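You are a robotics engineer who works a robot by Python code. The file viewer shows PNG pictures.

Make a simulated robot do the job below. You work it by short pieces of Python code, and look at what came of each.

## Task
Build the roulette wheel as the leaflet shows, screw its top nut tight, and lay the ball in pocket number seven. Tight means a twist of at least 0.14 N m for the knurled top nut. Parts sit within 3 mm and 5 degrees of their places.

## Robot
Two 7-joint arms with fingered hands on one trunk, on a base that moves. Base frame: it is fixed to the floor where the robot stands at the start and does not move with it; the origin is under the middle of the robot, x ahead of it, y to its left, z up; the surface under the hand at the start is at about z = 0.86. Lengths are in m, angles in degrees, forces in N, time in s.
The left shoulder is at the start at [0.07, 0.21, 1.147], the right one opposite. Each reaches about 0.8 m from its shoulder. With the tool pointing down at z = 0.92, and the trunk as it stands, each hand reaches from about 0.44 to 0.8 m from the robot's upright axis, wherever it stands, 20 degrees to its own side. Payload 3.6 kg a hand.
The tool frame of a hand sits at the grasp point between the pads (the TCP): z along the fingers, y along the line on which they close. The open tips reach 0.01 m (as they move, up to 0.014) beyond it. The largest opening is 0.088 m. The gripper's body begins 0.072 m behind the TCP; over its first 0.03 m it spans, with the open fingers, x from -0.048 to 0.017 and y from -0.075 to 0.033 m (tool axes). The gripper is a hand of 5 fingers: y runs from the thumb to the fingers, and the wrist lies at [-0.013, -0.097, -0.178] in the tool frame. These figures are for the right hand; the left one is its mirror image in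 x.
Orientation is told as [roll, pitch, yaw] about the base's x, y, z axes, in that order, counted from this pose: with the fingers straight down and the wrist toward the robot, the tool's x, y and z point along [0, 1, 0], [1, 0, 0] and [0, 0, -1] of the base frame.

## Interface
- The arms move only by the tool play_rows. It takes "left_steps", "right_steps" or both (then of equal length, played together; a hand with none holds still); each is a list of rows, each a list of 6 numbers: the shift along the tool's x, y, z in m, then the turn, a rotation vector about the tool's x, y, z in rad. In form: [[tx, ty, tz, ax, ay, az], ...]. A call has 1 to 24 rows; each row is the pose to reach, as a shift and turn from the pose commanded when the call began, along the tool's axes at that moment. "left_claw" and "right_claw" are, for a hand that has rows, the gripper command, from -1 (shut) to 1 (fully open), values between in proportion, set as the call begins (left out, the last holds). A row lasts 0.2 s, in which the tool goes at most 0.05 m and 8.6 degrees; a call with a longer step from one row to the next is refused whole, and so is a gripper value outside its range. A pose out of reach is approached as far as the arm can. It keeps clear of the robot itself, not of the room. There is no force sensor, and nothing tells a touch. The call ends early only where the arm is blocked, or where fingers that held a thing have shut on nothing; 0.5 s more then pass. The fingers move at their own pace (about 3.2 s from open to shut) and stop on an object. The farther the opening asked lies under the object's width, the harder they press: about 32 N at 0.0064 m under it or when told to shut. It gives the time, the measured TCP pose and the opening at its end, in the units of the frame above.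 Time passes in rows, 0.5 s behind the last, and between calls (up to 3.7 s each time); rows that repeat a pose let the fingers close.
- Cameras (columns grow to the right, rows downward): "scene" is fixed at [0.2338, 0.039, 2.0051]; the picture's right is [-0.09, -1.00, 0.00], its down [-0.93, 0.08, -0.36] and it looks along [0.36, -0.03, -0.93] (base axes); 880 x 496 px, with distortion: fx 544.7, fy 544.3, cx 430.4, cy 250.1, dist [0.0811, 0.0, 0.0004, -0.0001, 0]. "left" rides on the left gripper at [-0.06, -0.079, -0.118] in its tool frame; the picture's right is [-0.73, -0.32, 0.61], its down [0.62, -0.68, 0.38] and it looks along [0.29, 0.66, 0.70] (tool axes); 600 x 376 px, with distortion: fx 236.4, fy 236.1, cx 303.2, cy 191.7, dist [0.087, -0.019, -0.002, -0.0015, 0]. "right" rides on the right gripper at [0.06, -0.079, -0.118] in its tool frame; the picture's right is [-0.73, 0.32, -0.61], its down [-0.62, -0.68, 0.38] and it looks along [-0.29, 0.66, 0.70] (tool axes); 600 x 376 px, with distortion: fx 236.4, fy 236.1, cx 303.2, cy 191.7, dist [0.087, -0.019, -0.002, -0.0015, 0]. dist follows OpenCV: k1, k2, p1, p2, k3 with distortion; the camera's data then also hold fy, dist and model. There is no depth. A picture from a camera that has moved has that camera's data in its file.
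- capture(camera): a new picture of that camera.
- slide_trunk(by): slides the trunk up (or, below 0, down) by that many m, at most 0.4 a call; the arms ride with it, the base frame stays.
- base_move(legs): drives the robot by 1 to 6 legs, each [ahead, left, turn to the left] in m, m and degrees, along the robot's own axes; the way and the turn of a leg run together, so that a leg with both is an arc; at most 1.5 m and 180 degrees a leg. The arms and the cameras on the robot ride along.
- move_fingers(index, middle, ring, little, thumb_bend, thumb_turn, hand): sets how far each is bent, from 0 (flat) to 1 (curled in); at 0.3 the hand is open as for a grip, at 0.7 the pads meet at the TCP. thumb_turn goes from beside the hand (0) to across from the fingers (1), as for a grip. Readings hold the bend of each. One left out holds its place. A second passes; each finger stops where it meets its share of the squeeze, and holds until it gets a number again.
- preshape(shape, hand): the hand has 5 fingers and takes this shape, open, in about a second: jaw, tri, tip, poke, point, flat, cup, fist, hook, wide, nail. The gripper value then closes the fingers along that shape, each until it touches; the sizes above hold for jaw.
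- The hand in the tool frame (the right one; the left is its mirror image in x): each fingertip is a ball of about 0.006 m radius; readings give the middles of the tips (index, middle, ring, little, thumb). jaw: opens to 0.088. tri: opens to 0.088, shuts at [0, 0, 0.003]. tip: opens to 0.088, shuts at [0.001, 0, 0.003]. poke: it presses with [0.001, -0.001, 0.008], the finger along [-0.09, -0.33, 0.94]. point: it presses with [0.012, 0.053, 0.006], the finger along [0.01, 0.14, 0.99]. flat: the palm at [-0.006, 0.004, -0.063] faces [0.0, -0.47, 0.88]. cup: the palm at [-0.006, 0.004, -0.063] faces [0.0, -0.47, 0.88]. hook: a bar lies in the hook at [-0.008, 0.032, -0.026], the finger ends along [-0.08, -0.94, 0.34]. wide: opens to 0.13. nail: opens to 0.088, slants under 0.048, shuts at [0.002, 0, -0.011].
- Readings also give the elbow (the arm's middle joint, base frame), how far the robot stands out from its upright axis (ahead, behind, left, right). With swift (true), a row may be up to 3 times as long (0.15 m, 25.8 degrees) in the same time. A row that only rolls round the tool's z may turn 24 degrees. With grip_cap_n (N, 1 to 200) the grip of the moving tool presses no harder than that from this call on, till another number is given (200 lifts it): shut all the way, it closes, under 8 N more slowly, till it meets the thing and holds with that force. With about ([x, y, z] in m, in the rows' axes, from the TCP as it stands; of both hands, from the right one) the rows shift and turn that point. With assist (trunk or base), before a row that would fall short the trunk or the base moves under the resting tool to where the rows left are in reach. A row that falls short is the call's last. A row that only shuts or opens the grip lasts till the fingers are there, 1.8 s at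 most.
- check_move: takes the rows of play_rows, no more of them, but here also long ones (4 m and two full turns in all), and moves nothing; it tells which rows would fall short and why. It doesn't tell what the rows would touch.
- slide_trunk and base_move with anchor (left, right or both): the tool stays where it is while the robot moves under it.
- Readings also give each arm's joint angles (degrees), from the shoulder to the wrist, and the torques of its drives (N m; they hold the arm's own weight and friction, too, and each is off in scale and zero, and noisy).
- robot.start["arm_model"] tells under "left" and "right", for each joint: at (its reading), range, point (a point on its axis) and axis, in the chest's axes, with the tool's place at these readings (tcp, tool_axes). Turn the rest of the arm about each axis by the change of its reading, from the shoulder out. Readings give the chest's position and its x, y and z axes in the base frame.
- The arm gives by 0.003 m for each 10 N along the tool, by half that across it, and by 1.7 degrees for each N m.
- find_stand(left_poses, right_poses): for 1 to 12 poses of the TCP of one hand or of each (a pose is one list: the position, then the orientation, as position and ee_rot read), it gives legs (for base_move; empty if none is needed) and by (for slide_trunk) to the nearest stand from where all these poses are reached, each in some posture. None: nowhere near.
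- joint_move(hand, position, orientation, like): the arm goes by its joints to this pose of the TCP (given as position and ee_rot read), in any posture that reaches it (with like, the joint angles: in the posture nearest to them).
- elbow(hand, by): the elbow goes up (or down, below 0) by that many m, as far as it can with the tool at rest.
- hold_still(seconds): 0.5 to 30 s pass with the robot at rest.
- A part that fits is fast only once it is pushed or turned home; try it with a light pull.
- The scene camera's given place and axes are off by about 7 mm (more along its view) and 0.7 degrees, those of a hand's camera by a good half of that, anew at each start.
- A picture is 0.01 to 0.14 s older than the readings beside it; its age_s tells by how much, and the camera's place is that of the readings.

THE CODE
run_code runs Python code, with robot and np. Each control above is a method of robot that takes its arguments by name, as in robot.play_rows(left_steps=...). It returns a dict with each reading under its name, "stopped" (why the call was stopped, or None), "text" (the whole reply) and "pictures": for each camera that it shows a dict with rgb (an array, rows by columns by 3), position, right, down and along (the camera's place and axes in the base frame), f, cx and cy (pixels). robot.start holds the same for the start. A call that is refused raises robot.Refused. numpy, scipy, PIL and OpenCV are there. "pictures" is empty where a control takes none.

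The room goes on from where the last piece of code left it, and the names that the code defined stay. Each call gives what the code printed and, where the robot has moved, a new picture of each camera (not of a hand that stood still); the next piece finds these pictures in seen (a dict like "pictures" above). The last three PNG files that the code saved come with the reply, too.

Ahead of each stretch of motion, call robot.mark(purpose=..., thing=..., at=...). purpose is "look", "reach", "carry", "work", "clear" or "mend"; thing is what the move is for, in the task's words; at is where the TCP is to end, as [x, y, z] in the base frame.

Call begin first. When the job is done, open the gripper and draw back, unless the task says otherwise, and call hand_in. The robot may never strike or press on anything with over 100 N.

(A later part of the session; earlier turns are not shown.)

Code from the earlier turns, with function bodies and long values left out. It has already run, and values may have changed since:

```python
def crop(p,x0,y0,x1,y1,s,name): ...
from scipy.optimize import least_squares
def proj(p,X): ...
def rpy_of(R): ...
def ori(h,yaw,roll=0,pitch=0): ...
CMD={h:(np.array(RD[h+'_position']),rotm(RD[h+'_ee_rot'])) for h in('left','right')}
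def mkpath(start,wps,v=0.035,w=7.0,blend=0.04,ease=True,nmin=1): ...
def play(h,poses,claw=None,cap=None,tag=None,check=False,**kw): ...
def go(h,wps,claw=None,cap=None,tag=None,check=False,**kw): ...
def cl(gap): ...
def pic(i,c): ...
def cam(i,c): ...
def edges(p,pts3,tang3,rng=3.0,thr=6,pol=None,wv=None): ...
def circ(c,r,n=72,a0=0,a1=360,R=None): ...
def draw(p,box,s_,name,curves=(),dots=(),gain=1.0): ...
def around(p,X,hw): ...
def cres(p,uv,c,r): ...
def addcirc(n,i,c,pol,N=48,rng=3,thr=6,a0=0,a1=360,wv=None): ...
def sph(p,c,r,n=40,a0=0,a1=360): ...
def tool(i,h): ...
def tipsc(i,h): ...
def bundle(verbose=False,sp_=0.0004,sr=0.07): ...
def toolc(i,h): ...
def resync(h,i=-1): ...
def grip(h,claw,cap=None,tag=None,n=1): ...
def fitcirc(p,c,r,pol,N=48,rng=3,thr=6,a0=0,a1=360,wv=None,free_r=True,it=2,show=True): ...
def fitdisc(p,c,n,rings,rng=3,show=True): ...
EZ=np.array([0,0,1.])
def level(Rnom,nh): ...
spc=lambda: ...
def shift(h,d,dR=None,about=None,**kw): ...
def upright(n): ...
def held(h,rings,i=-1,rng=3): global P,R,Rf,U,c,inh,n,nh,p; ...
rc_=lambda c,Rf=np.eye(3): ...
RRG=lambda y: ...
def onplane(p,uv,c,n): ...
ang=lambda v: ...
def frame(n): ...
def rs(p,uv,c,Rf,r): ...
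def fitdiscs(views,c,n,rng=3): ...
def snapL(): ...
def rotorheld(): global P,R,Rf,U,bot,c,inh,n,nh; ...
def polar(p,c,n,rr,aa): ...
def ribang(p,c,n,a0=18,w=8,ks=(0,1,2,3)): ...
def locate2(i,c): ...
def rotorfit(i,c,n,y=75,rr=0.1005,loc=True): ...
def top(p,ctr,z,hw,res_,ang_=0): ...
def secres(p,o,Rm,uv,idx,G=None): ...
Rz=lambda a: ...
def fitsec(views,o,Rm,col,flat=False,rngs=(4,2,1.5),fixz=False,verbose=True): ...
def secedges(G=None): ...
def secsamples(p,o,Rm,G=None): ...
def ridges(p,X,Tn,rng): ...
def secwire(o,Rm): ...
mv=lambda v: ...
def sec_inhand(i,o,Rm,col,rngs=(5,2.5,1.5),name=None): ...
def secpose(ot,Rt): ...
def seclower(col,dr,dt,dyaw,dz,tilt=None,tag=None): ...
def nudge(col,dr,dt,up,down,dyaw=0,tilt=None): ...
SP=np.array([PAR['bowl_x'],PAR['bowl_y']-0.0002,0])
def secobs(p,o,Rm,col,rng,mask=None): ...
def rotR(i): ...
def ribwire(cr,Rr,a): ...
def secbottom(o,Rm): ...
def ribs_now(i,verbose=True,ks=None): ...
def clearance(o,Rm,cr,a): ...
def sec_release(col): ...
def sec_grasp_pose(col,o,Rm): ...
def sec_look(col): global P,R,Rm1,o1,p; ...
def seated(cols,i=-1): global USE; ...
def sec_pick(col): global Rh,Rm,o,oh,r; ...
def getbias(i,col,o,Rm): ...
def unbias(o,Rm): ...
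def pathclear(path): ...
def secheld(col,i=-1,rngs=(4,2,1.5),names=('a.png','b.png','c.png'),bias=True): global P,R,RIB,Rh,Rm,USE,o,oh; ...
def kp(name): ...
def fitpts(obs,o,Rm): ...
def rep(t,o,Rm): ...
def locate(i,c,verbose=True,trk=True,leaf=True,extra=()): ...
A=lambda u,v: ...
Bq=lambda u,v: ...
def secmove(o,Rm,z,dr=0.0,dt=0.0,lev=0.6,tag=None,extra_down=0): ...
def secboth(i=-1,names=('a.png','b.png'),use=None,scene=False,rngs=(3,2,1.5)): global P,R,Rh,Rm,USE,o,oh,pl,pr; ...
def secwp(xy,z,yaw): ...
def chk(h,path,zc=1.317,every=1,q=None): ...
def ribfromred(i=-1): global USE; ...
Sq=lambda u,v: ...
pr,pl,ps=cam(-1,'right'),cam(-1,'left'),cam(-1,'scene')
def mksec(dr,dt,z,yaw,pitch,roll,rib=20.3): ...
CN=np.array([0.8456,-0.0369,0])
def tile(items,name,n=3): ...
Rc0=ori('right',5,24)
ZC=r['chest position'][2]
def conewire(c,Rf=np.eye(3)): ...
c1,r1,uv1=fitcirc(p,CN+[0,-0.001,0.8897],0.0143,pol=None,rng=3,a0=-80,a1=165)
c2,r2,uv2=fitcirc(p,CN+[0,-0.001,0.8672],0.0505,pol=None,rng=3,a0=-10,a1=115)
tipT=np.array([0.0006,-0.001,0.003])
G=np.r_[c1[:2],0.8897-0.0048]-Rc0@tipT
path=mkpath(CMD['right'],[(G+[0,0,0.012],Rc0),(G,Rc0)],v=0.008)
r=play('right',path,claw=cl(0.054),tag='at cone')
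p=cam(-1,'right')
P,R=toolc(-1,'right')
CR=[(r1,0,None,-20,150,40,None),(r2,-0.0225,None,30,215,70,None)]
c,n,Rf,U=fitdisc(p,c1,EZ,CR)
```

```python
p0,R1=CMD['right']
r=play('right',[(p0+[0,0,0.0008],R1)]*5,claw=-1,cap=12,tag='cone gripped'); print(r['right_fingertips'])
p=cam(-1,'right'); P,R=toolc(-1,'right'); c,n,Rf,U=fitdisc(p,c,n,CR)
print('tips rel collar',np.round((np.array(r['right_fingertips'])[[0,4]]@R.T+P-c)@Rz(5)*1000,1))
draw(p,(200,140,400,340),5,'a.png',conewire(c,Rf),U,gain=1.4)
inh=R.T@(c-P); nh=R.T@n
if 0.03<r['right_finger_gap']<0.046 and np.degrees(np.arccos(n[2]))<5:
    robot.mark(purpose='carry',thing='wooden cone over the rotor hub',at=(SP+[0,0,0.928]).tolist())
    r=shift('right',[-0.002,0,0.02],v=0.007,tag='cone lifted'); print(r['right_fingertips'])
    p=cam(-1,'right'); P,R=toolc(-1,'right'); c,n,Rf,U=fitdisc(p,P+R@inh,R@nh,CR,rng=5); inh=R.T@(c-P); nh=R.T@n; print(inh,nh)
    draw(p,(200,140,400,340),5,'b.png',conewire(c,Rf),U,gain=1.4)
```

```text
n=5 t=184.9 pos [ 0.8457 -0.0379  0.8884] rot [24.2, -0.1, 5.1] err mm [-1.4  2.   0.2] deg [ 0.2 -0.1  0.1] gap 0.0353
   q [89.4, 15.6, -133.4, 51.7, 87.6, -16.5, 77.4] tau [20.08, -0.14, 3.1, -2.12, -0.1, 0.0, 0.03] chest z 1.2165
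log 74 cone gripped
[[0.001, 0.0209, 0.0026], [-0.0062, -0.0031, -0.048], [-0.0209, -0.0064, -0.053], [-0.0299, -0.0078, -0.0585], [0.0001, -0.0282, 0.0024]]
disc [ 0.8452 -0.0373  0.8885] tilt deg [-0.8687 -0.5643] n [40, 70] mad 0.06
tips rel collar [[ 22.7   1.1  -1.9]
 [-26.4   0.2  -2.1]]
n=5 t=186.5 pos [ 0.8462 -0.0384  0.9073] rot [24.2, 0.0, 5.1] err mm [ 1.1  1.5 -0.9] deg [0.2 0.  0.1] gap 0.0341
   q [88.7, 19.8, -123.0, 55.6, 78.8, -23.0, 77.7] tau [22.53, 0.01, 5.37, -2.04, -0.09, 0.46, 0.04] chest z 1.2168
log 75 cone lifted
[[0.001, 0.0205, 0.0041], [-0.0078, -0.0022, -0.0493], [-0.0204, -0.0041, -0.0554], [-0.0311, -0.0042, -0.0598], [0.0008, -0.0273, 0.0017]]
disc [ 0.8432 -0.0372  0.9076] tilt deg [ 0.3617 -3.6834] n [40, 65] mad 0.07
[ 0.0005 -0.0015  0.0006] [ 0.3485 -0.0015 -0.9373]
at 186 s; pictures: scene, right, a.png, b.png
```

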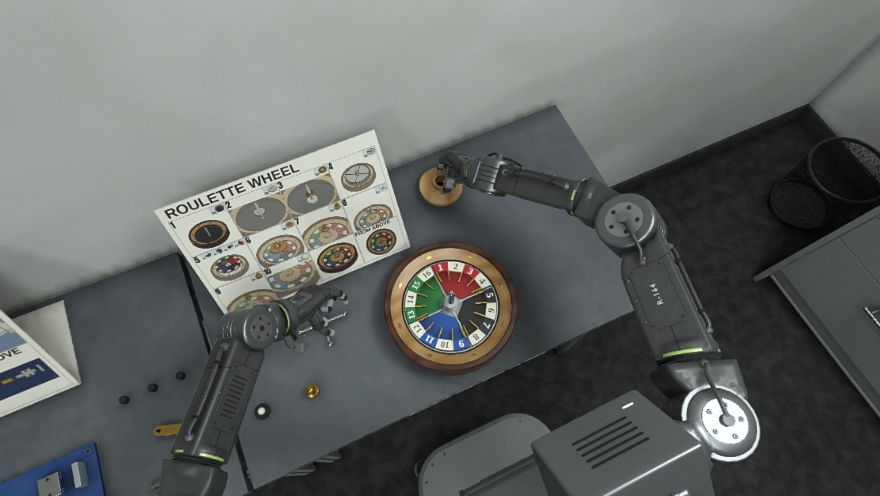

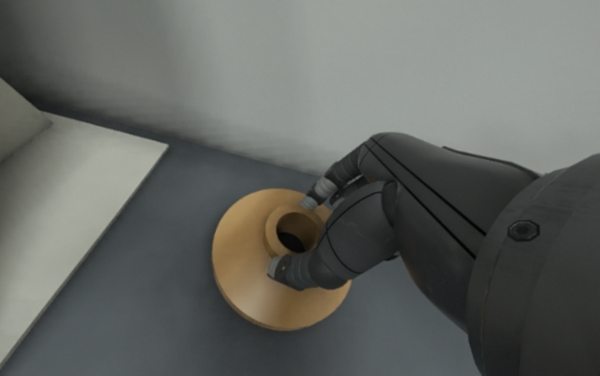

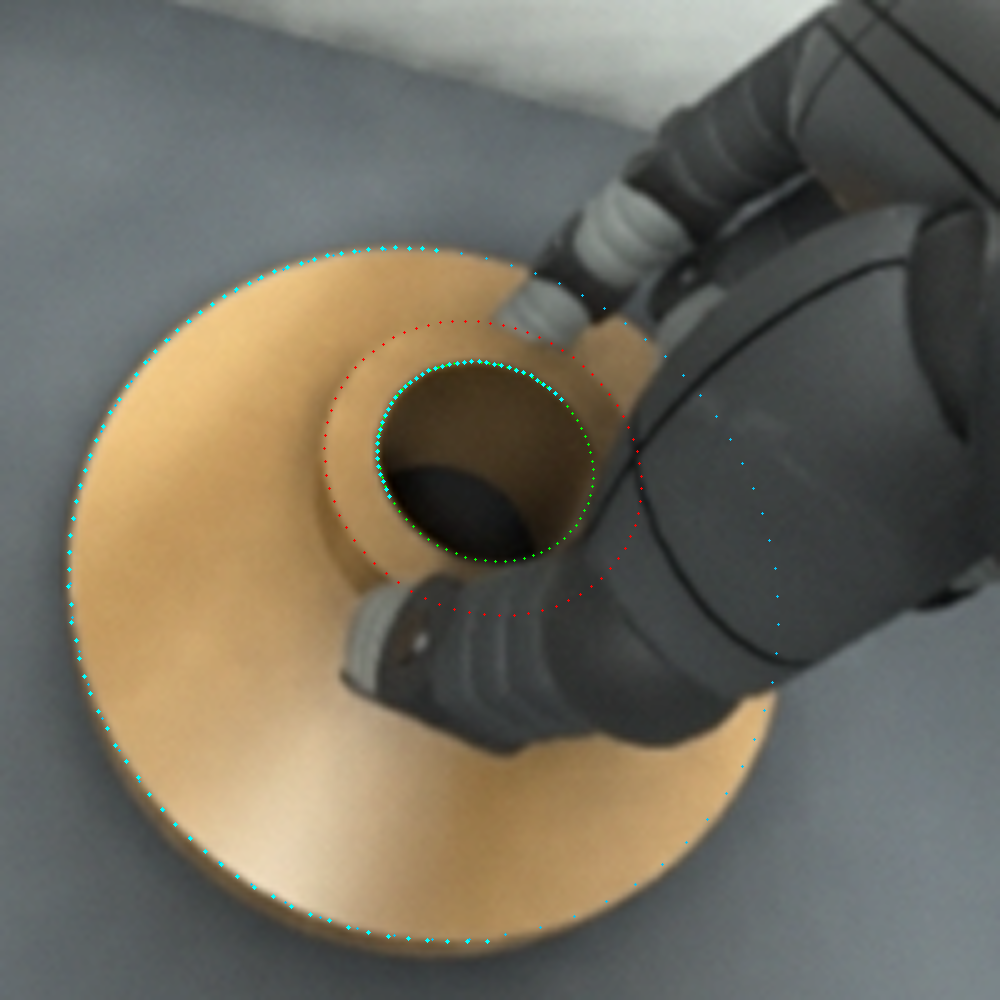

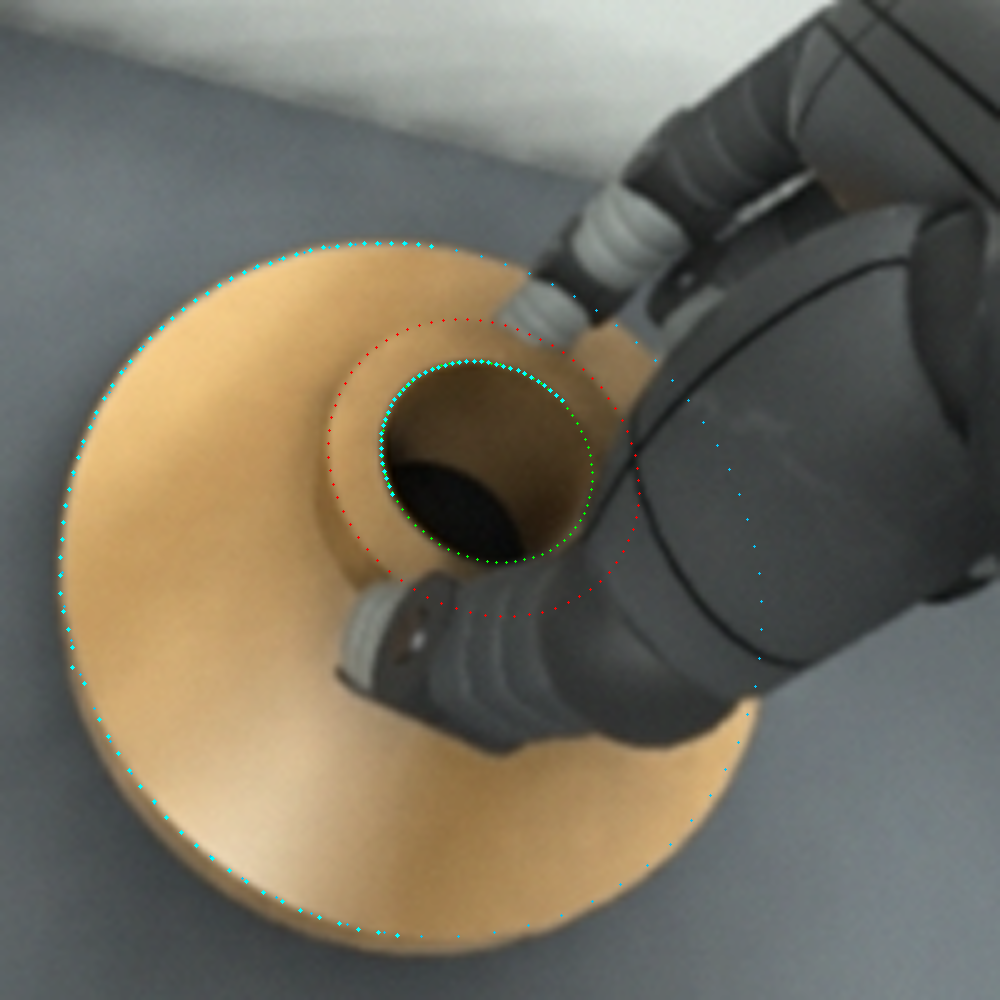

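```python
nb=R.T@np.radians([-0.87,-0.56,0])   # bias of the one-camera fit, tool frame
def unb(nh): v=nh-nb; return v/np.linalg.norm(v)
Rp=level(ori('right',50,24),unb(nh)); print(rpy_of(Rp))
fin=(SP+[0,0,1.032]-Rp@inh,Rp)
wps=[((0.83,-0.04,0.955),ori('right',8,24)),((0.68,-0.035,1.045),level(ori('right',32,24),unb(nh))),(fin[0]+[0,0,0.014],Rp),fin]
path=mkpath(CMD['right'],wps,v=0.022,w=5,blend=0.035); print(len(path)); chk('right',path,zc=ZC,every=3)
```

```text
[20.8749 -0.8309 50.0227]
19
[ 0.843 -0.04   0.916] [24.  0.  6.] [85, 22, -113, 57, 73, -28, 75] 0.0 spindle top in tool [ 0.068 -0.291 -0.053]
[ 0.815 -0.039  0.963] [24. -0. 11.] [85, 30, -100, 70, 67, -38, 70] 0.0 spindle top in tool [ 0.068 -0.259 -0.003]
[ 0.76  -0.038  0.997] [23. -1. 19.] [85, 37, -94, 86, 65, -44, 67] 0.0 spindle top in tool [ 0.072 -0.196  0.034]
[ 0.705 -0.036  1.03 ] [21. -1. 28.] [86, 41, -90, 98, 67, -49, 63] 0.0 spindle top in tool [ 0.062 -0.135  0.063]
[ 0.646 -0.033  1.045] [21. -1. 37.] [87, 44, -89, 108, 69, -51, 61] 0.0 spindle top in tool [ 0.04  -0.075  0.071]
[ 0.581 -0.028  1.046] [21. -1. 46.] [87, 45, -89, 118, 69, -51, 61] 0.0 spindle top in tool [ 0.003 -0.023  0.059]
[ 0.55  -0.026  1.032] [21. -1. 50.] [85, 45, -89, 122, 67, -51, 60] 0.0 spindle top in tool [-0.014 -0.002  0.038]
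every row is in reach
at 186 s; pictures: scene
```

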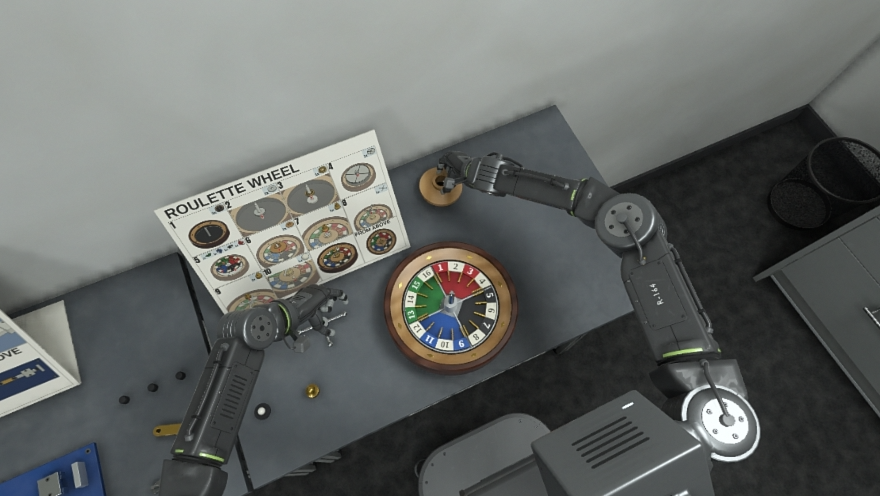

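```python
r=play('right',path,tag='cone over spindle'); snapL(); print(r['right_fingertips'])
def CRy(y): return [(r1,0,None,-25+y,145+y,40,None),(r2,-0.0225,None,25+y,190+y,70,None)]
def coneheld(y=50,rng=3):
    global pl
    held('right',CRy(y),rng=rng); locate(-1,'left'); pl=cam(-1,'left')
    nt=R@unb(nh); b=c-nt*0.0297; print('tilt',np.round(np.degrees(nt[:2]),1),'bottom off mm',np.round((b-SP)*1000,2))
    draw(p,(170,120,430,376),4,'a.png',conewire(c,Rf),U,gain=1.2)
    draw(pl,around(pl,c-[0,0,0.03],75),7,'b.png',conewire(c,frame(nt))+[circ(b,0.0505,72,R=frame(nt))[0],circ(SP+[0,0,0.9306],0.0135,40)[0]],gain=1.2)
    return b,nt
b,nt=coneheld()
```

```text
n=19 t=191.6 pos [ 0.5514 -0.0256  1.0303] rot [21.0, -0.6, 50.0] err mm [ 1.1  0.8 -2.1] deg [-0.1  0.2 -0. ] gap 0.0328
   q [113.1, 38.6, -121.4, 121.9, 68.2, -29.7, 73.6] tau [16.48, -1.08, 7.12, -0.51, -0.35, 0.33, 0.1] chest z 1.2169
log 76 cone over spindle
[[0.0003, 0.0211, 0.0044], [-0.0078, -0.0022, -0.0493], [-0.0204, -0.0041, -0.0554], [-0.0311, -0.0042, -0.0598], [0.0011, -0.0279, 0.0028]]
locate right 96 70 [ 0.59  0.22 -0.21] [-0.092  0.018 -0.035] res 0.10
disc [ 0.5504 -0.0261  1.0311] tilt deg [-0.238  -0.4598] n [40, 61] mad 0.11
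TCP [ 0.5517 -0.0254  1.0317] track err [ 1.4  1.  -0.6] inh [ 0.0002 -0.0014  0.0008] offset mm [1.5  0.99]
locate left 195 25 [-0.57 -0.86 -0.49] [-0.03  -0.062 -0.032] res 0.11
tilt [-0.   0.6] bottom off mm [   1.51    0.7  1001.39]
at 192 s; pictures: scene, right, a.png, b.png
```

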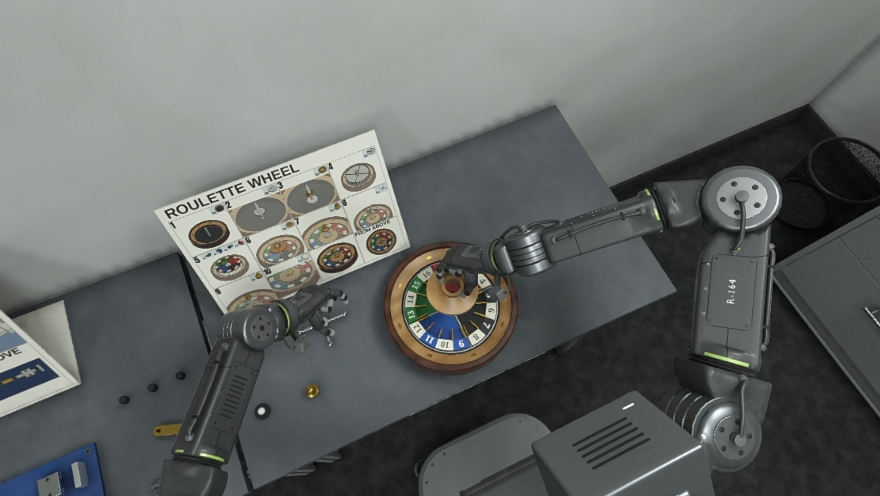

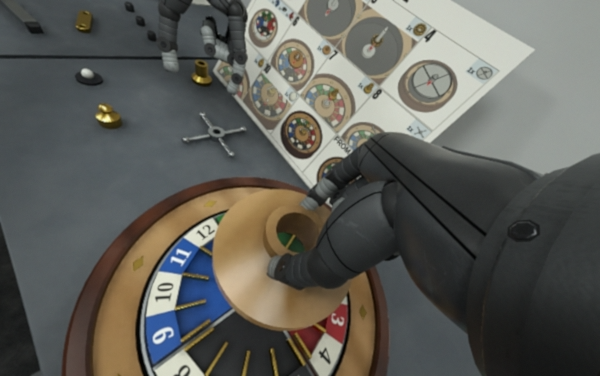

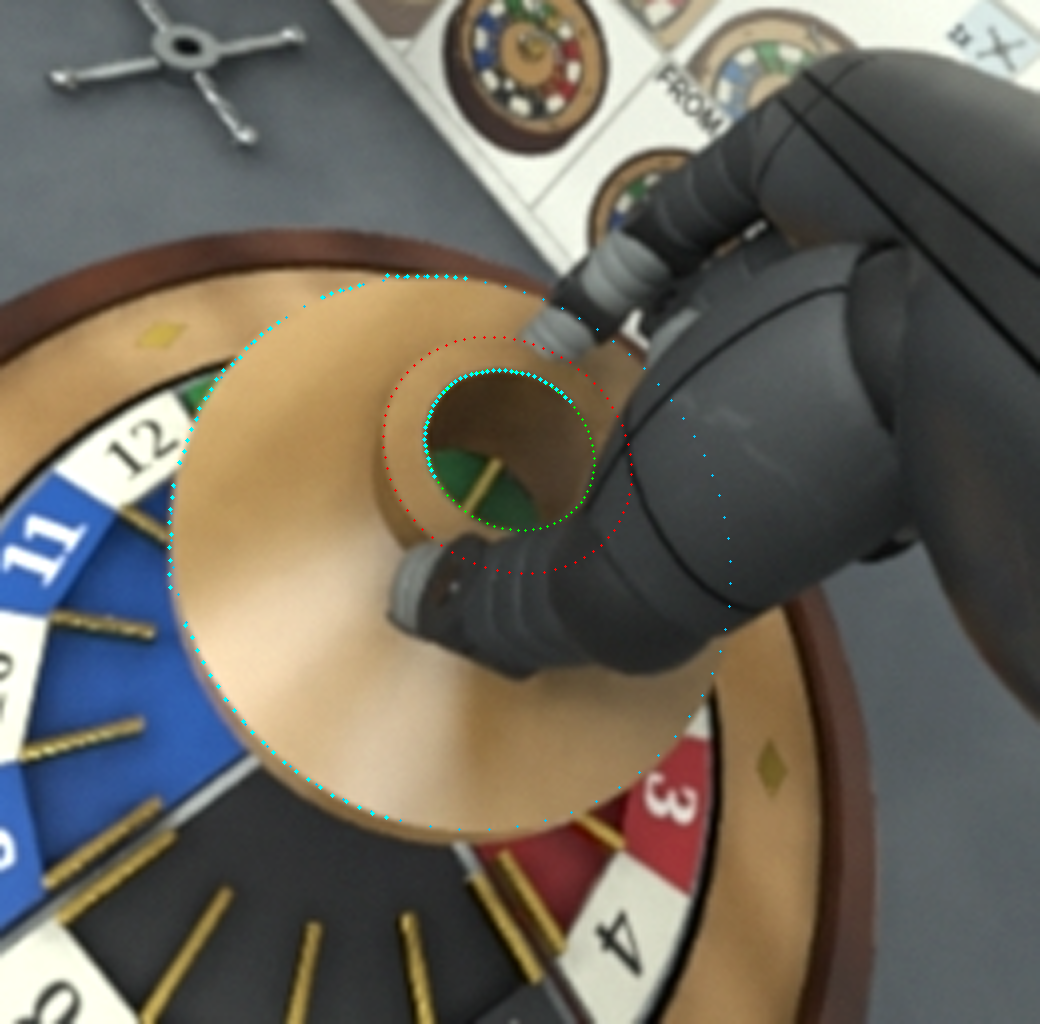

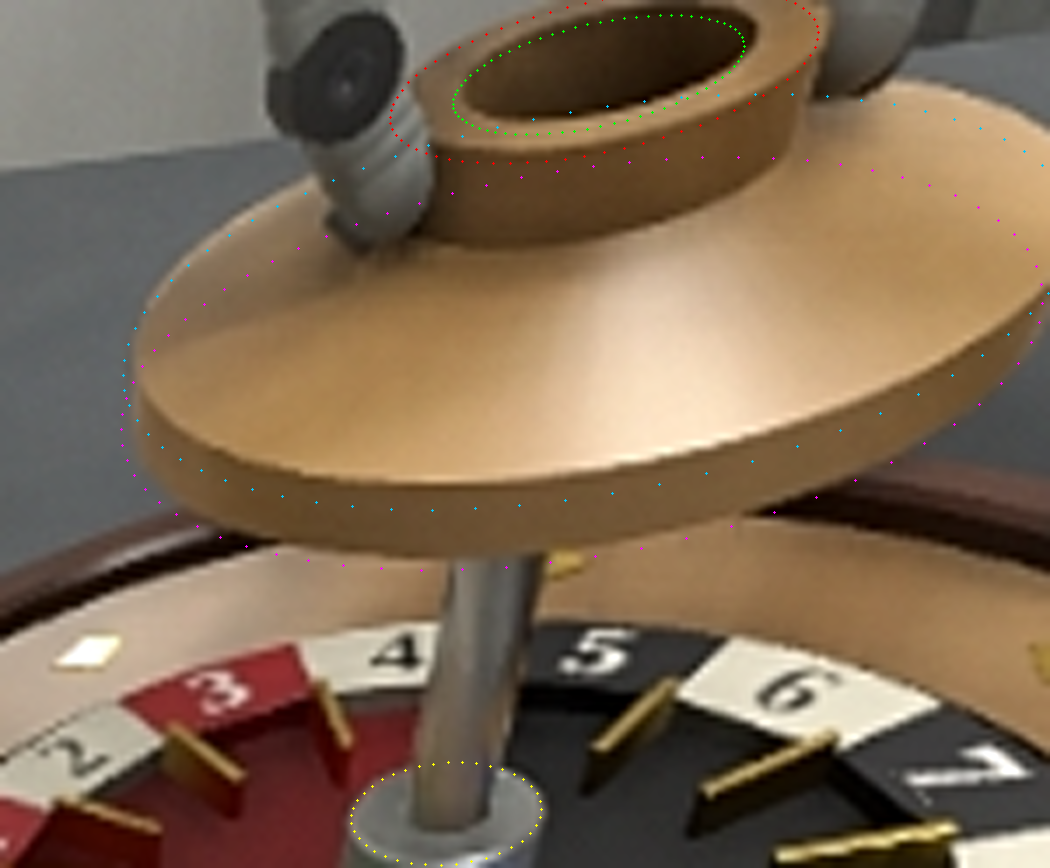

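```python
p0,R1=CMD['right']; d=np.array([-0.001,-0.0007,0])
r=go('right',[(p0+d+[0,0,-0.008],R1),(p0+d+[0,0,-0.066],R1)],v=0.011,tag='cone over hub'); snapL(); print(r['right_fingertips'])
b,nt=coneheld()
```

```text
n=8 t=193.8 pos [ 0.5484 -0.0267  0.9645] rot [21.0, -0.5, 50.0] err mm [-0.9  0.4 -1.9] deg [-0.2  0.3 -0. ] gap 0.0328
   q [100.3, 38.3, -120.3, 119.7, 51.1, -30.0, 80.9] tau [16.21, 0.01, 7.15, 0.12, -0.37, 0.27, 0.05] chest z 1.2193
log 77 cone over hub
[[0.0003, 0.0211, 0.0044], [-0.0078, -0.0022, -0.0493], [-0.0204, -0.0041, -0.0554], [-0.0311, -0.0042, -0.0598], [0.0, -0.0286, 0.0015]]
locate right 133 50 [ 1.44 -0.24 -0.49] [-0.041 -0.04   0.019] res 0.11
disc [ 0.5478 -0.0262  0.9648] tilt deg [ 0.1691 -0.4388] n [36, 64] mad 0.08
TCP [ 0.5485 -0.0254  0.9662] track err [-0.8  1.7 -0.2] inh [-0.0005 -0.0011  0.0012] offset mm [-1.05  0.89]
locate left 166 25 [-0.75 -0.61 -0.51] [ 0.02  -0.049 -0.04 ] res 0.10
tilt [0.4 0.6] bottom off mm [ -1.25   0.59 935.14]
at 194 s; pictures: scene, right, a.png, b.png
```

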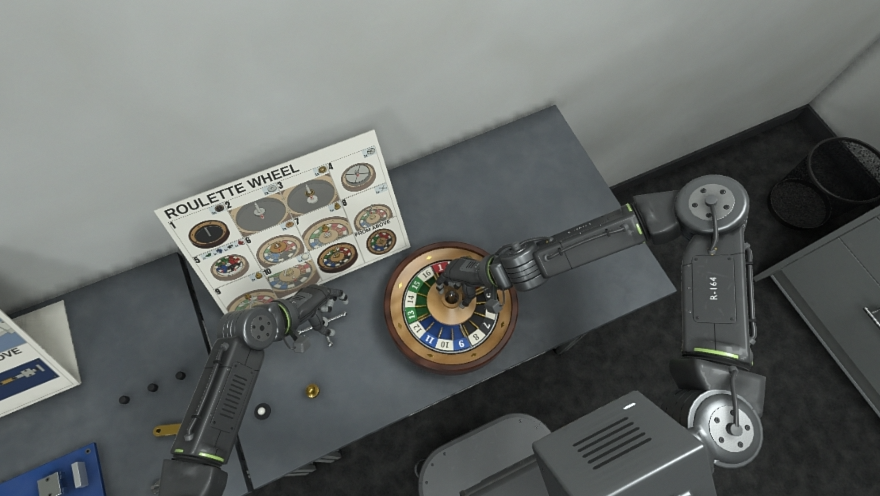

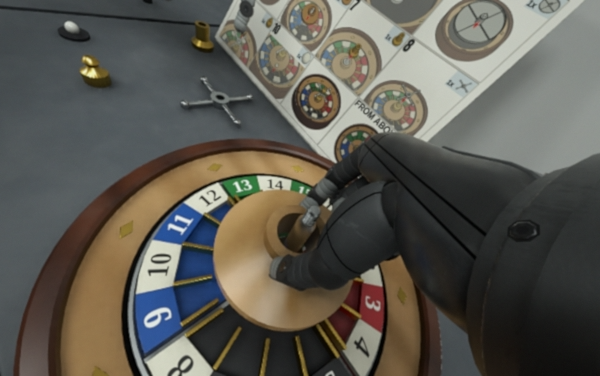

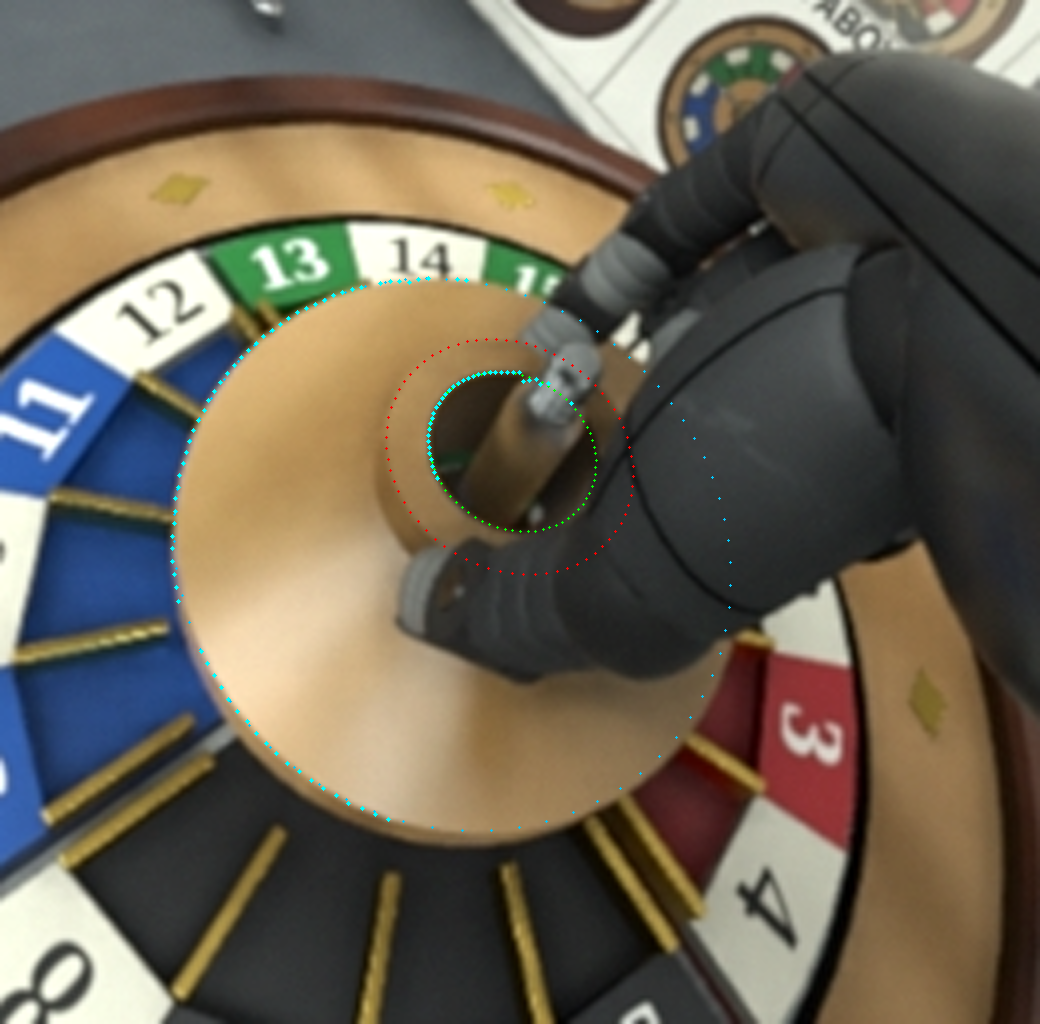

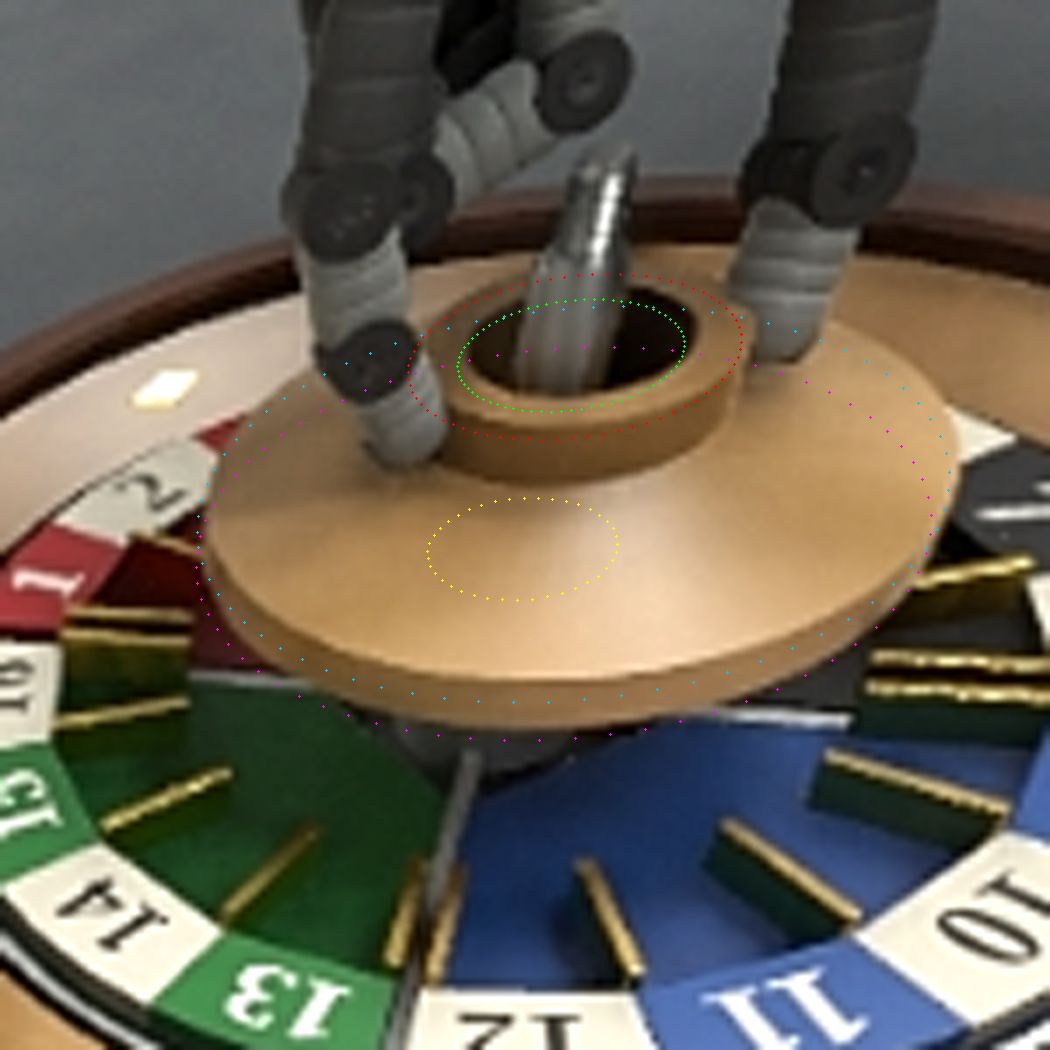

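```python
def fitrev(views,c,n,prm,free=(),rngs=(3,2,1.5),thr=4,verbose=True,fixn=False,fixz=False):
    """body of revolution; views: [(cam,[(ring name,a0,a1,N,pol)])]; prm: {name:[r,dz]}; free: [(name,0|1)]"""
    c=np.array(c,float); n=np.array(n,float); prm={k:list(v) for k,v in prm.items()}; items=[(p,g) for p,gs in views for g in gs]
    for rg in rngs:
        Rf=frame(n); U=[edges(p,*circ(c+Rf[:,2]*prm[g[0]][1],prm[g[0]][0],g[3],g[1],g[2],Rf),rng=rg if p['f']<300 else min(rg,2),thr=thr,pol=g[4] if len(g)>4 else None)[0] for p,g in items]
        def unp(x):
            q={k:list(v) for k,v in prm.items()}
            for (k,j),v in zip(free,x[5:]): q[k][j]=v
            return q
        x0=np.r_[c,n[:2]/n[2],[prm[k][j] for k,j in free]]
        w=np.r_[0.02,0.02,1e-6 if fixz else 0.02,[1e-6 if fixn else 1]*2,[0.004]*len(free)]
        def f(x,sep=False):
            Rf=frame(np.r_[x[3:5],1]); q=unp(x); e=[rs(p,uv,x[:3]+Rf[:,2]*q[g[0]][1],Rf,q[g[0]][0]) for uv,(p,g) in zip(U,items) if len(uv)>1]
            return e if sep else np.concatenate(e+[(x-x0)/w])
        so=least_squares(f,x0,loss='soft_l1' if rg>2 else 'cauchy',f_scale=0.3,x_scale=[1e-3]*3+[1e-2]*2+[1e-3]*len(free))
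        c=so.x[:3]; n=np.r_[so.x[3:5],1]; n/=np.linalg.norm(n); e=f(so.x,True); prm=unp(so.x)
    if verbose: print('rev',c,'tilt',np.round(np.degrees(n[:2]),1),{k:np.round(np.array(v)*1000,2).tolist() for k,v in prm.items()},['%d:%.2f/%.2f'%(len(x),np.median(x),np.median(np.abs(x))) for x in e])
    return c,n,prm,U
def revwire(c,n,prm,N=60): return [circ(c+n*dz,r,N,R=frame(n))[0] for r,dz in prm.values()]
CP={'hole':[0.0141,0],'rim':[0.050,-0.0222],'bot':[0.050,-0.0297]}
def coneviews(i=-1): return [(cam(i,'right'),[('hole',70,195,30),('rim',75,240,70)]),(cam(i,'left'),[('hole',40,200,30),('rim',30,150,40),('rim',170,215,15),('bot',40,140,30)]),(cam(i,'scene'),[('rim',90,130,10),('bot',140,220,20)])]
c,n,CP,U=fitrev(coneviews(),c+[-0.001,-0.001,0.0015],EZ,CP,free=[('hole',0),('rim',0),('rim',1),('bot',1)])
print('bottom',np.round((c+n*CP['bot'][1]-SP)*1000,2))
# hub top as seen in the picture before
HP={'hub':[0.0135,0]}
hc,_,HP,_=fitrev([(cam(72,'left'),[('hub',-40,220,40)]),(cam(71,'left'),[('hub',-40,220,40)]),(cam(69,'right'),[('hub',150,400,40)]),(cam(62,'right'),[('hub',130,310,40)])],SP+[0,0,0.9306],EZ,HP,free=[('hub',0)],fixn=True); print(np.round((hc-SP)*1000,2))
draw(pl,around(pl,c-[0,0,0.03],75),7,'b.png',revwire(c,n,CP),gain=1.2)
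```

```text
rev [ 0.5472 -0.0272  0.9666] tilt [0.1 0.3] {'hole': [14.4, 0.0], 'rim': [50.15, -21.02], 'bot': [50.0, -30.2]} ['30:-0.00/0.06', '64:0.02/0.09', '30:0.02/0.11', '40:-0.03/0.10', '13:-0.01/0.14', '28:0.01/0.08', '10:0.11/0.11', '20:-0.47/0.47']
bottom [ -1.75  -0.18 936.41]
rev [ 0.5488 -0.027   0.9303] tilt [-0.  0.] {'hub': [13.89, 0.0]} ['40:0.06/0.13', '40:-0.14/0.17', '28:-0.13/0.17', '35:0.06/0.12']
[ -0.07   0.1  930.26]
at 194 s; pictures: b.png
```

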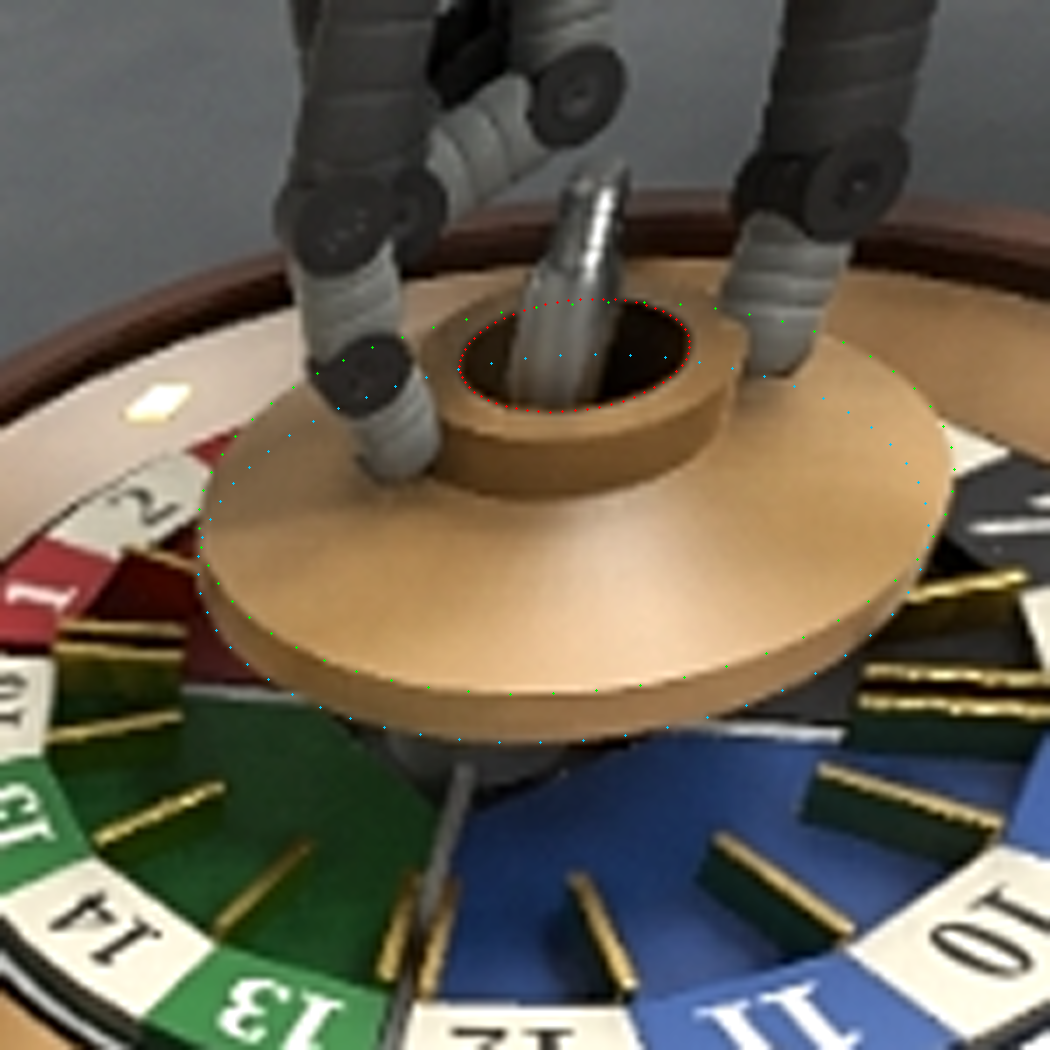

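```python
def conemeas():
    global c,n,pl,P,R,inh,nh
    locate(-1,'right',verbose=False); locate(-1,'left',verbose=False); pl=cam(-1,'left'); P,R=toolc(-1,'right')
    print('pred',np.round((P+R@inh-SP)*1000,2),'track',np.round((P-CMD['right'][0])*1000,1))
    c,n,_,U=fitrev(coneviews(),P+R@inh,R@nh,CP); inh,nh=R.T@(c-P),R.T@n
    print('bottom',np.round((c+n*CP['bot'][1]-SP)*1000,2),'inh',inh)
    draw(pl,around(pl,SP+[0,0,0.945],80),6.5,'b.png',revwire(c,n,CP),gain=1.2)
P,R=toolc(-1,'right'); inh,nh=R.T@(c-P),R.T@n
p0,R1=CMD['right']; d=np.array([0.0017,0.0003,0])
r=play('right',[(p0+d*0.7+[0,0,-0.001],R1),(p0+d+[0,0,-0.0025],R1),(p0+d+[0,0,-0.0045],R1),(p0+d+[0,0,-0.0065],R1),(p0+d+[0,0,-0.0085],R1)],tag='cone on hub'); snapL(); print(r['right_fingertips'])
conemeas()
```

```text
n=5 t=195.1 pos [ 0.552  -0.0236  0.9569] rot [21.0, -0.5, 50.0] err mm [ 1.   3.2 -1. ] deg [-0.2  0.3 -0. ] gap 0.0328
   q [98.7, 38.0, -120.2, 118.6, 49.9, -29.6, 80.8] tau [16.03, -0.01, 7.05, 0.35, -0.4, 0.33, 0.09] chest z 1.2192
log 78 cone on hub
[[0.0003, 0.0211, 0.0044], [-0.0078, -0.0022, -0.0493], [-0.0204, -0.0041, -0.0554], [-0.0311, -0.0042, -0.0598], [0.0, -0.0286, 0.0015]]
pred [  1.15   0.59 957.6 ] track [ 0.3  2.  -0.7]
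rev [ 0.55   -0.0265  0.9575] tilt [-0.   0.1] {'hole': [14.4, 0.0], 'rim': [50.15, -21.02], 'bot': [50.0, -30.2]} ['28:-0.07/0.09', '66:0.03/0.08', '30:0.03/0.10', '38:0.04/0.10', '13:0.07/0.09', '30:0.01/0.08', '10:0.05/0.08', '20:-0.48/0.48']
bottom [  1.14   0.57 927.29] inh [ 0.     -0.0022 -0.0004]
at 195 s; pictures: scene, right, b.png
```

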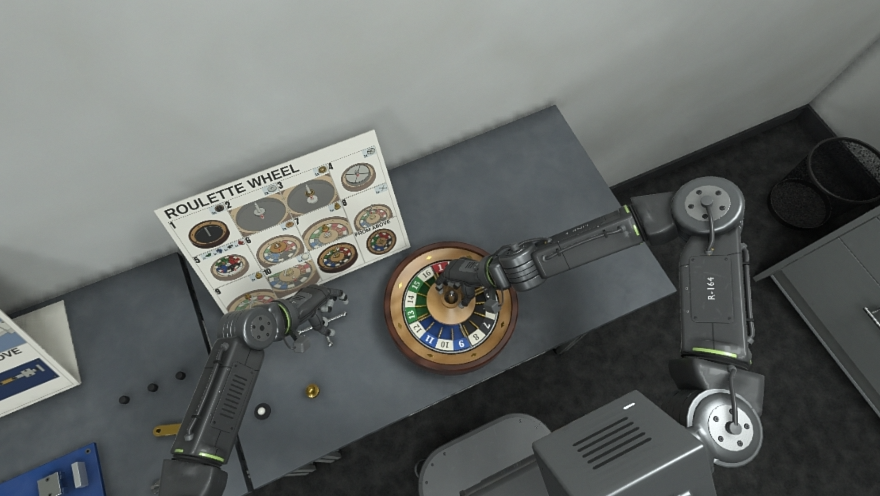

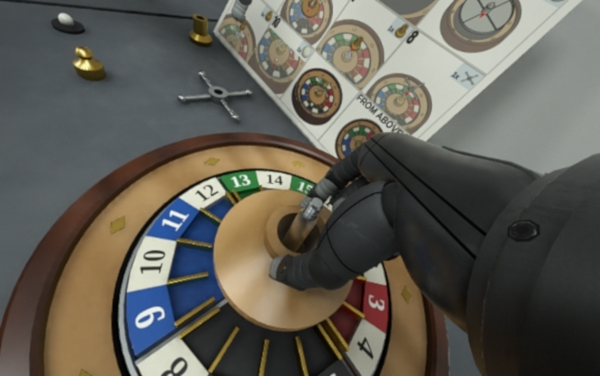

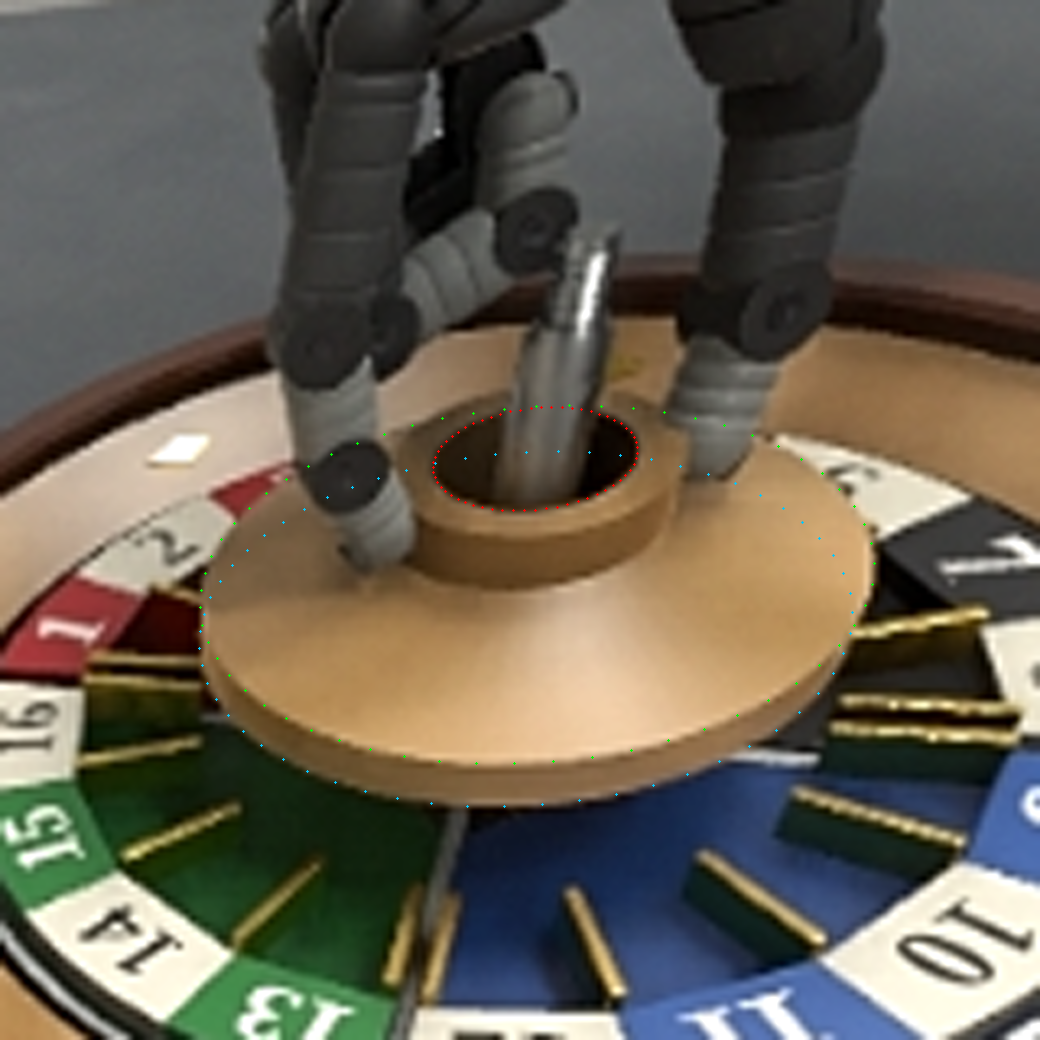

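```python
p0,R1=CMD['right']; d=np.array([-0.0009,-0.0005,0])
r=play('right',[(p0+d+[0,0,-0.001],R1),(p0+d+[0,0,-0.003],R1),(p0+d+[0,0,-0.0055],R1),(p0+d+[0,0,-0.0075],R1)],tag='cone on hub 2'); snapL(); print(r['right_fingertips'])
conemeas()
```

```text
n=4 t=196.4 pos [ 0.551  -0.0268  0.9502] rot [21.0, -0.6, 50.0] err mm [ 0.9  0.5 -0.2] deg [-0.1  0.2 -0. ] gap 0.0328
   q [97.2, 38.2, -120.0, 118.4, 48.3, -29.7, 81.2] tau [16.39, -0.65, 7.22, 0.24, -0.37, 0.26, 0.08] chest z 1.2192
log 79 cone on hub 2
[[0.0003, 0.0211, 0.0044], [-0.0078, -0.0022, -0.0493], [-0.0204, -0.0041, -0.0554], [-0.0311, -0.0042, -0.0598], [0.0, -0.0286, 0.0015]]
pred [  0.5   -0.68 950.35] track [ 0.6  1.2 -0.4]
rev [ 0.5494 -0.0278  0.9504] tilt [0.1 0.1] {'hole': [14.4, 0.0], 'rim': [50.15, -21.02], 'bot': [50.0, -30.2]} ['28:-0.03/0.05', '69:0.02/0.07', '30:0.02/0.08', '40:0.03/0.07', '15:0.09/0.11', '30:0.02/0.09', '10:0.09/0.13', '20:-0.57/0.57']
bottom [  0.47  -0.73 920.16] inh [ 0.     -0.0022 -0.0004]
at 196 s; pictures: scene, right, b.png
```

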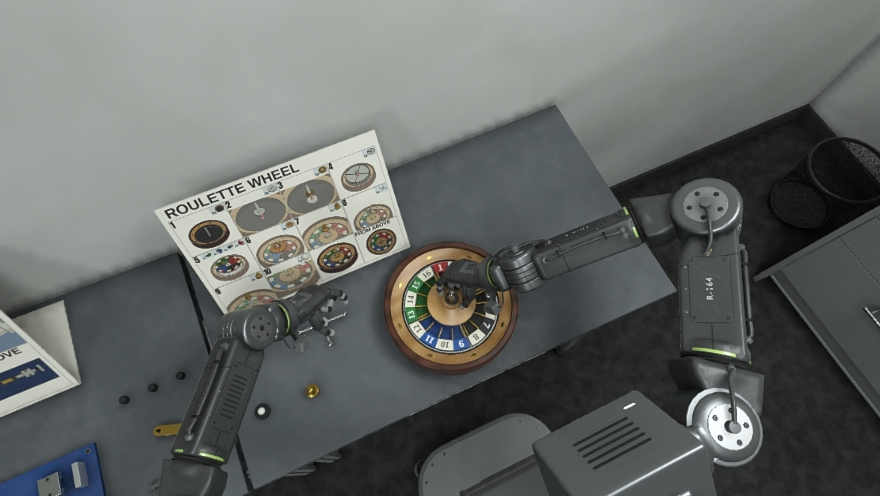

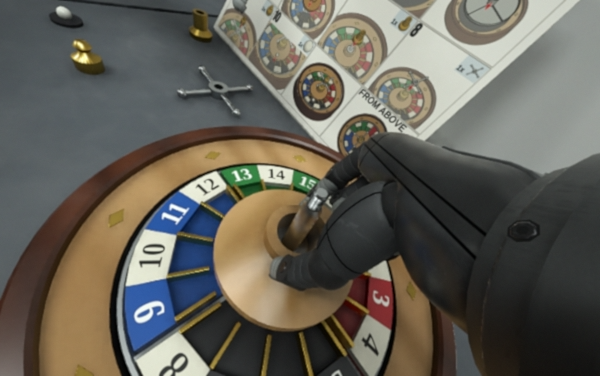

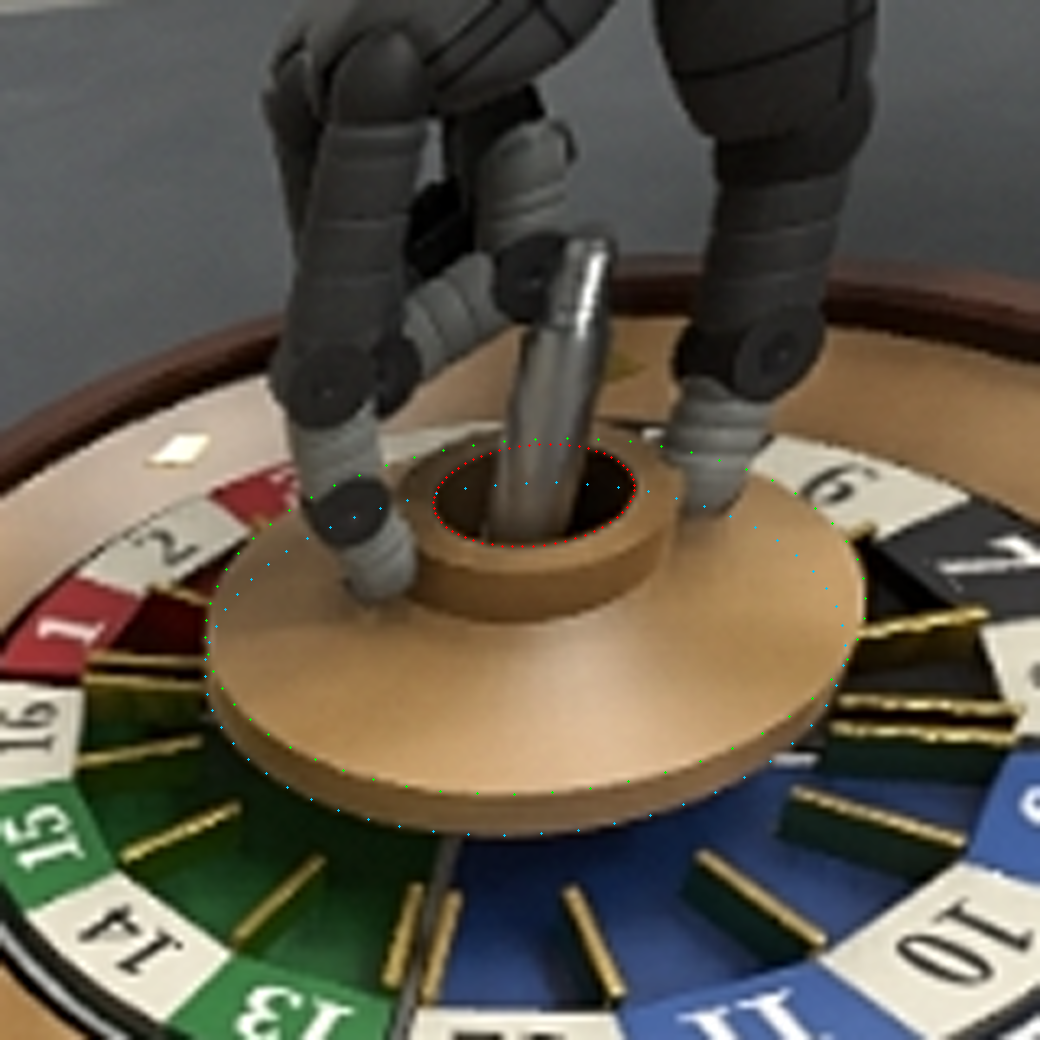

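```python
p0,R1=CMD['right']; d=np.array([-0.0004,0.0005,0])
r=go('right',[(p0+d+[0,0,-0.003],R1),(p0+d+[0,0,-0.0202],R1)],v=0.004,tag='cone down'); snapL(); print(r['right_fingertips'])
conemeas()
```

```text
n=7 t=198.0 pos [ 0.5495 -0.0247  0.9285] rot [21.0, -0.6, 50.0] err mm [-0.2  2.1 -1.7] deg [-0.1  0.2 -0. ] gap 0.0333
   q [93.1, 38.0, -119.1, 116.9, 44.4, -29.7, 82.1] tau [15.18, -0.39, 5.89, 0.45, -0.24, 0.14, 0.02] chest z 1.2193
log 80 cone down
[[-0.0004, 0.0211, 0.0034], [-0.0078, -0.0022, -0.0493], [-0.0204, -0.0041, -0.0554], [-0.0311, -0.0042, -0.0598], [0.0, -0.0286, 0.0015]]
pred [ -0.75   0.18 930.23] track [-0.3  1.6 -0.3]
rev [ 0.5483 -0.0273  0.9301] tilt [ 0.8 -0.6] {'hole': [14.4, 0.0], 'rim': [50.15, -21.02], 'bot': [50.0, -30.2]} ['28:-0.99/0.99', '70:0.02/0.09', '30:-0.46/0.51', '40:0.14/0.22', '15:0.18/0.20', '19:0.00/0.15', '10:-0.04/0.07', '20:-0.88/0.88']
bottom [ -1.04   0.12 899.87] inh [-0.0004 -0.0024 -0.0004]
at 198 s; pictures: scene, right, b.png
```

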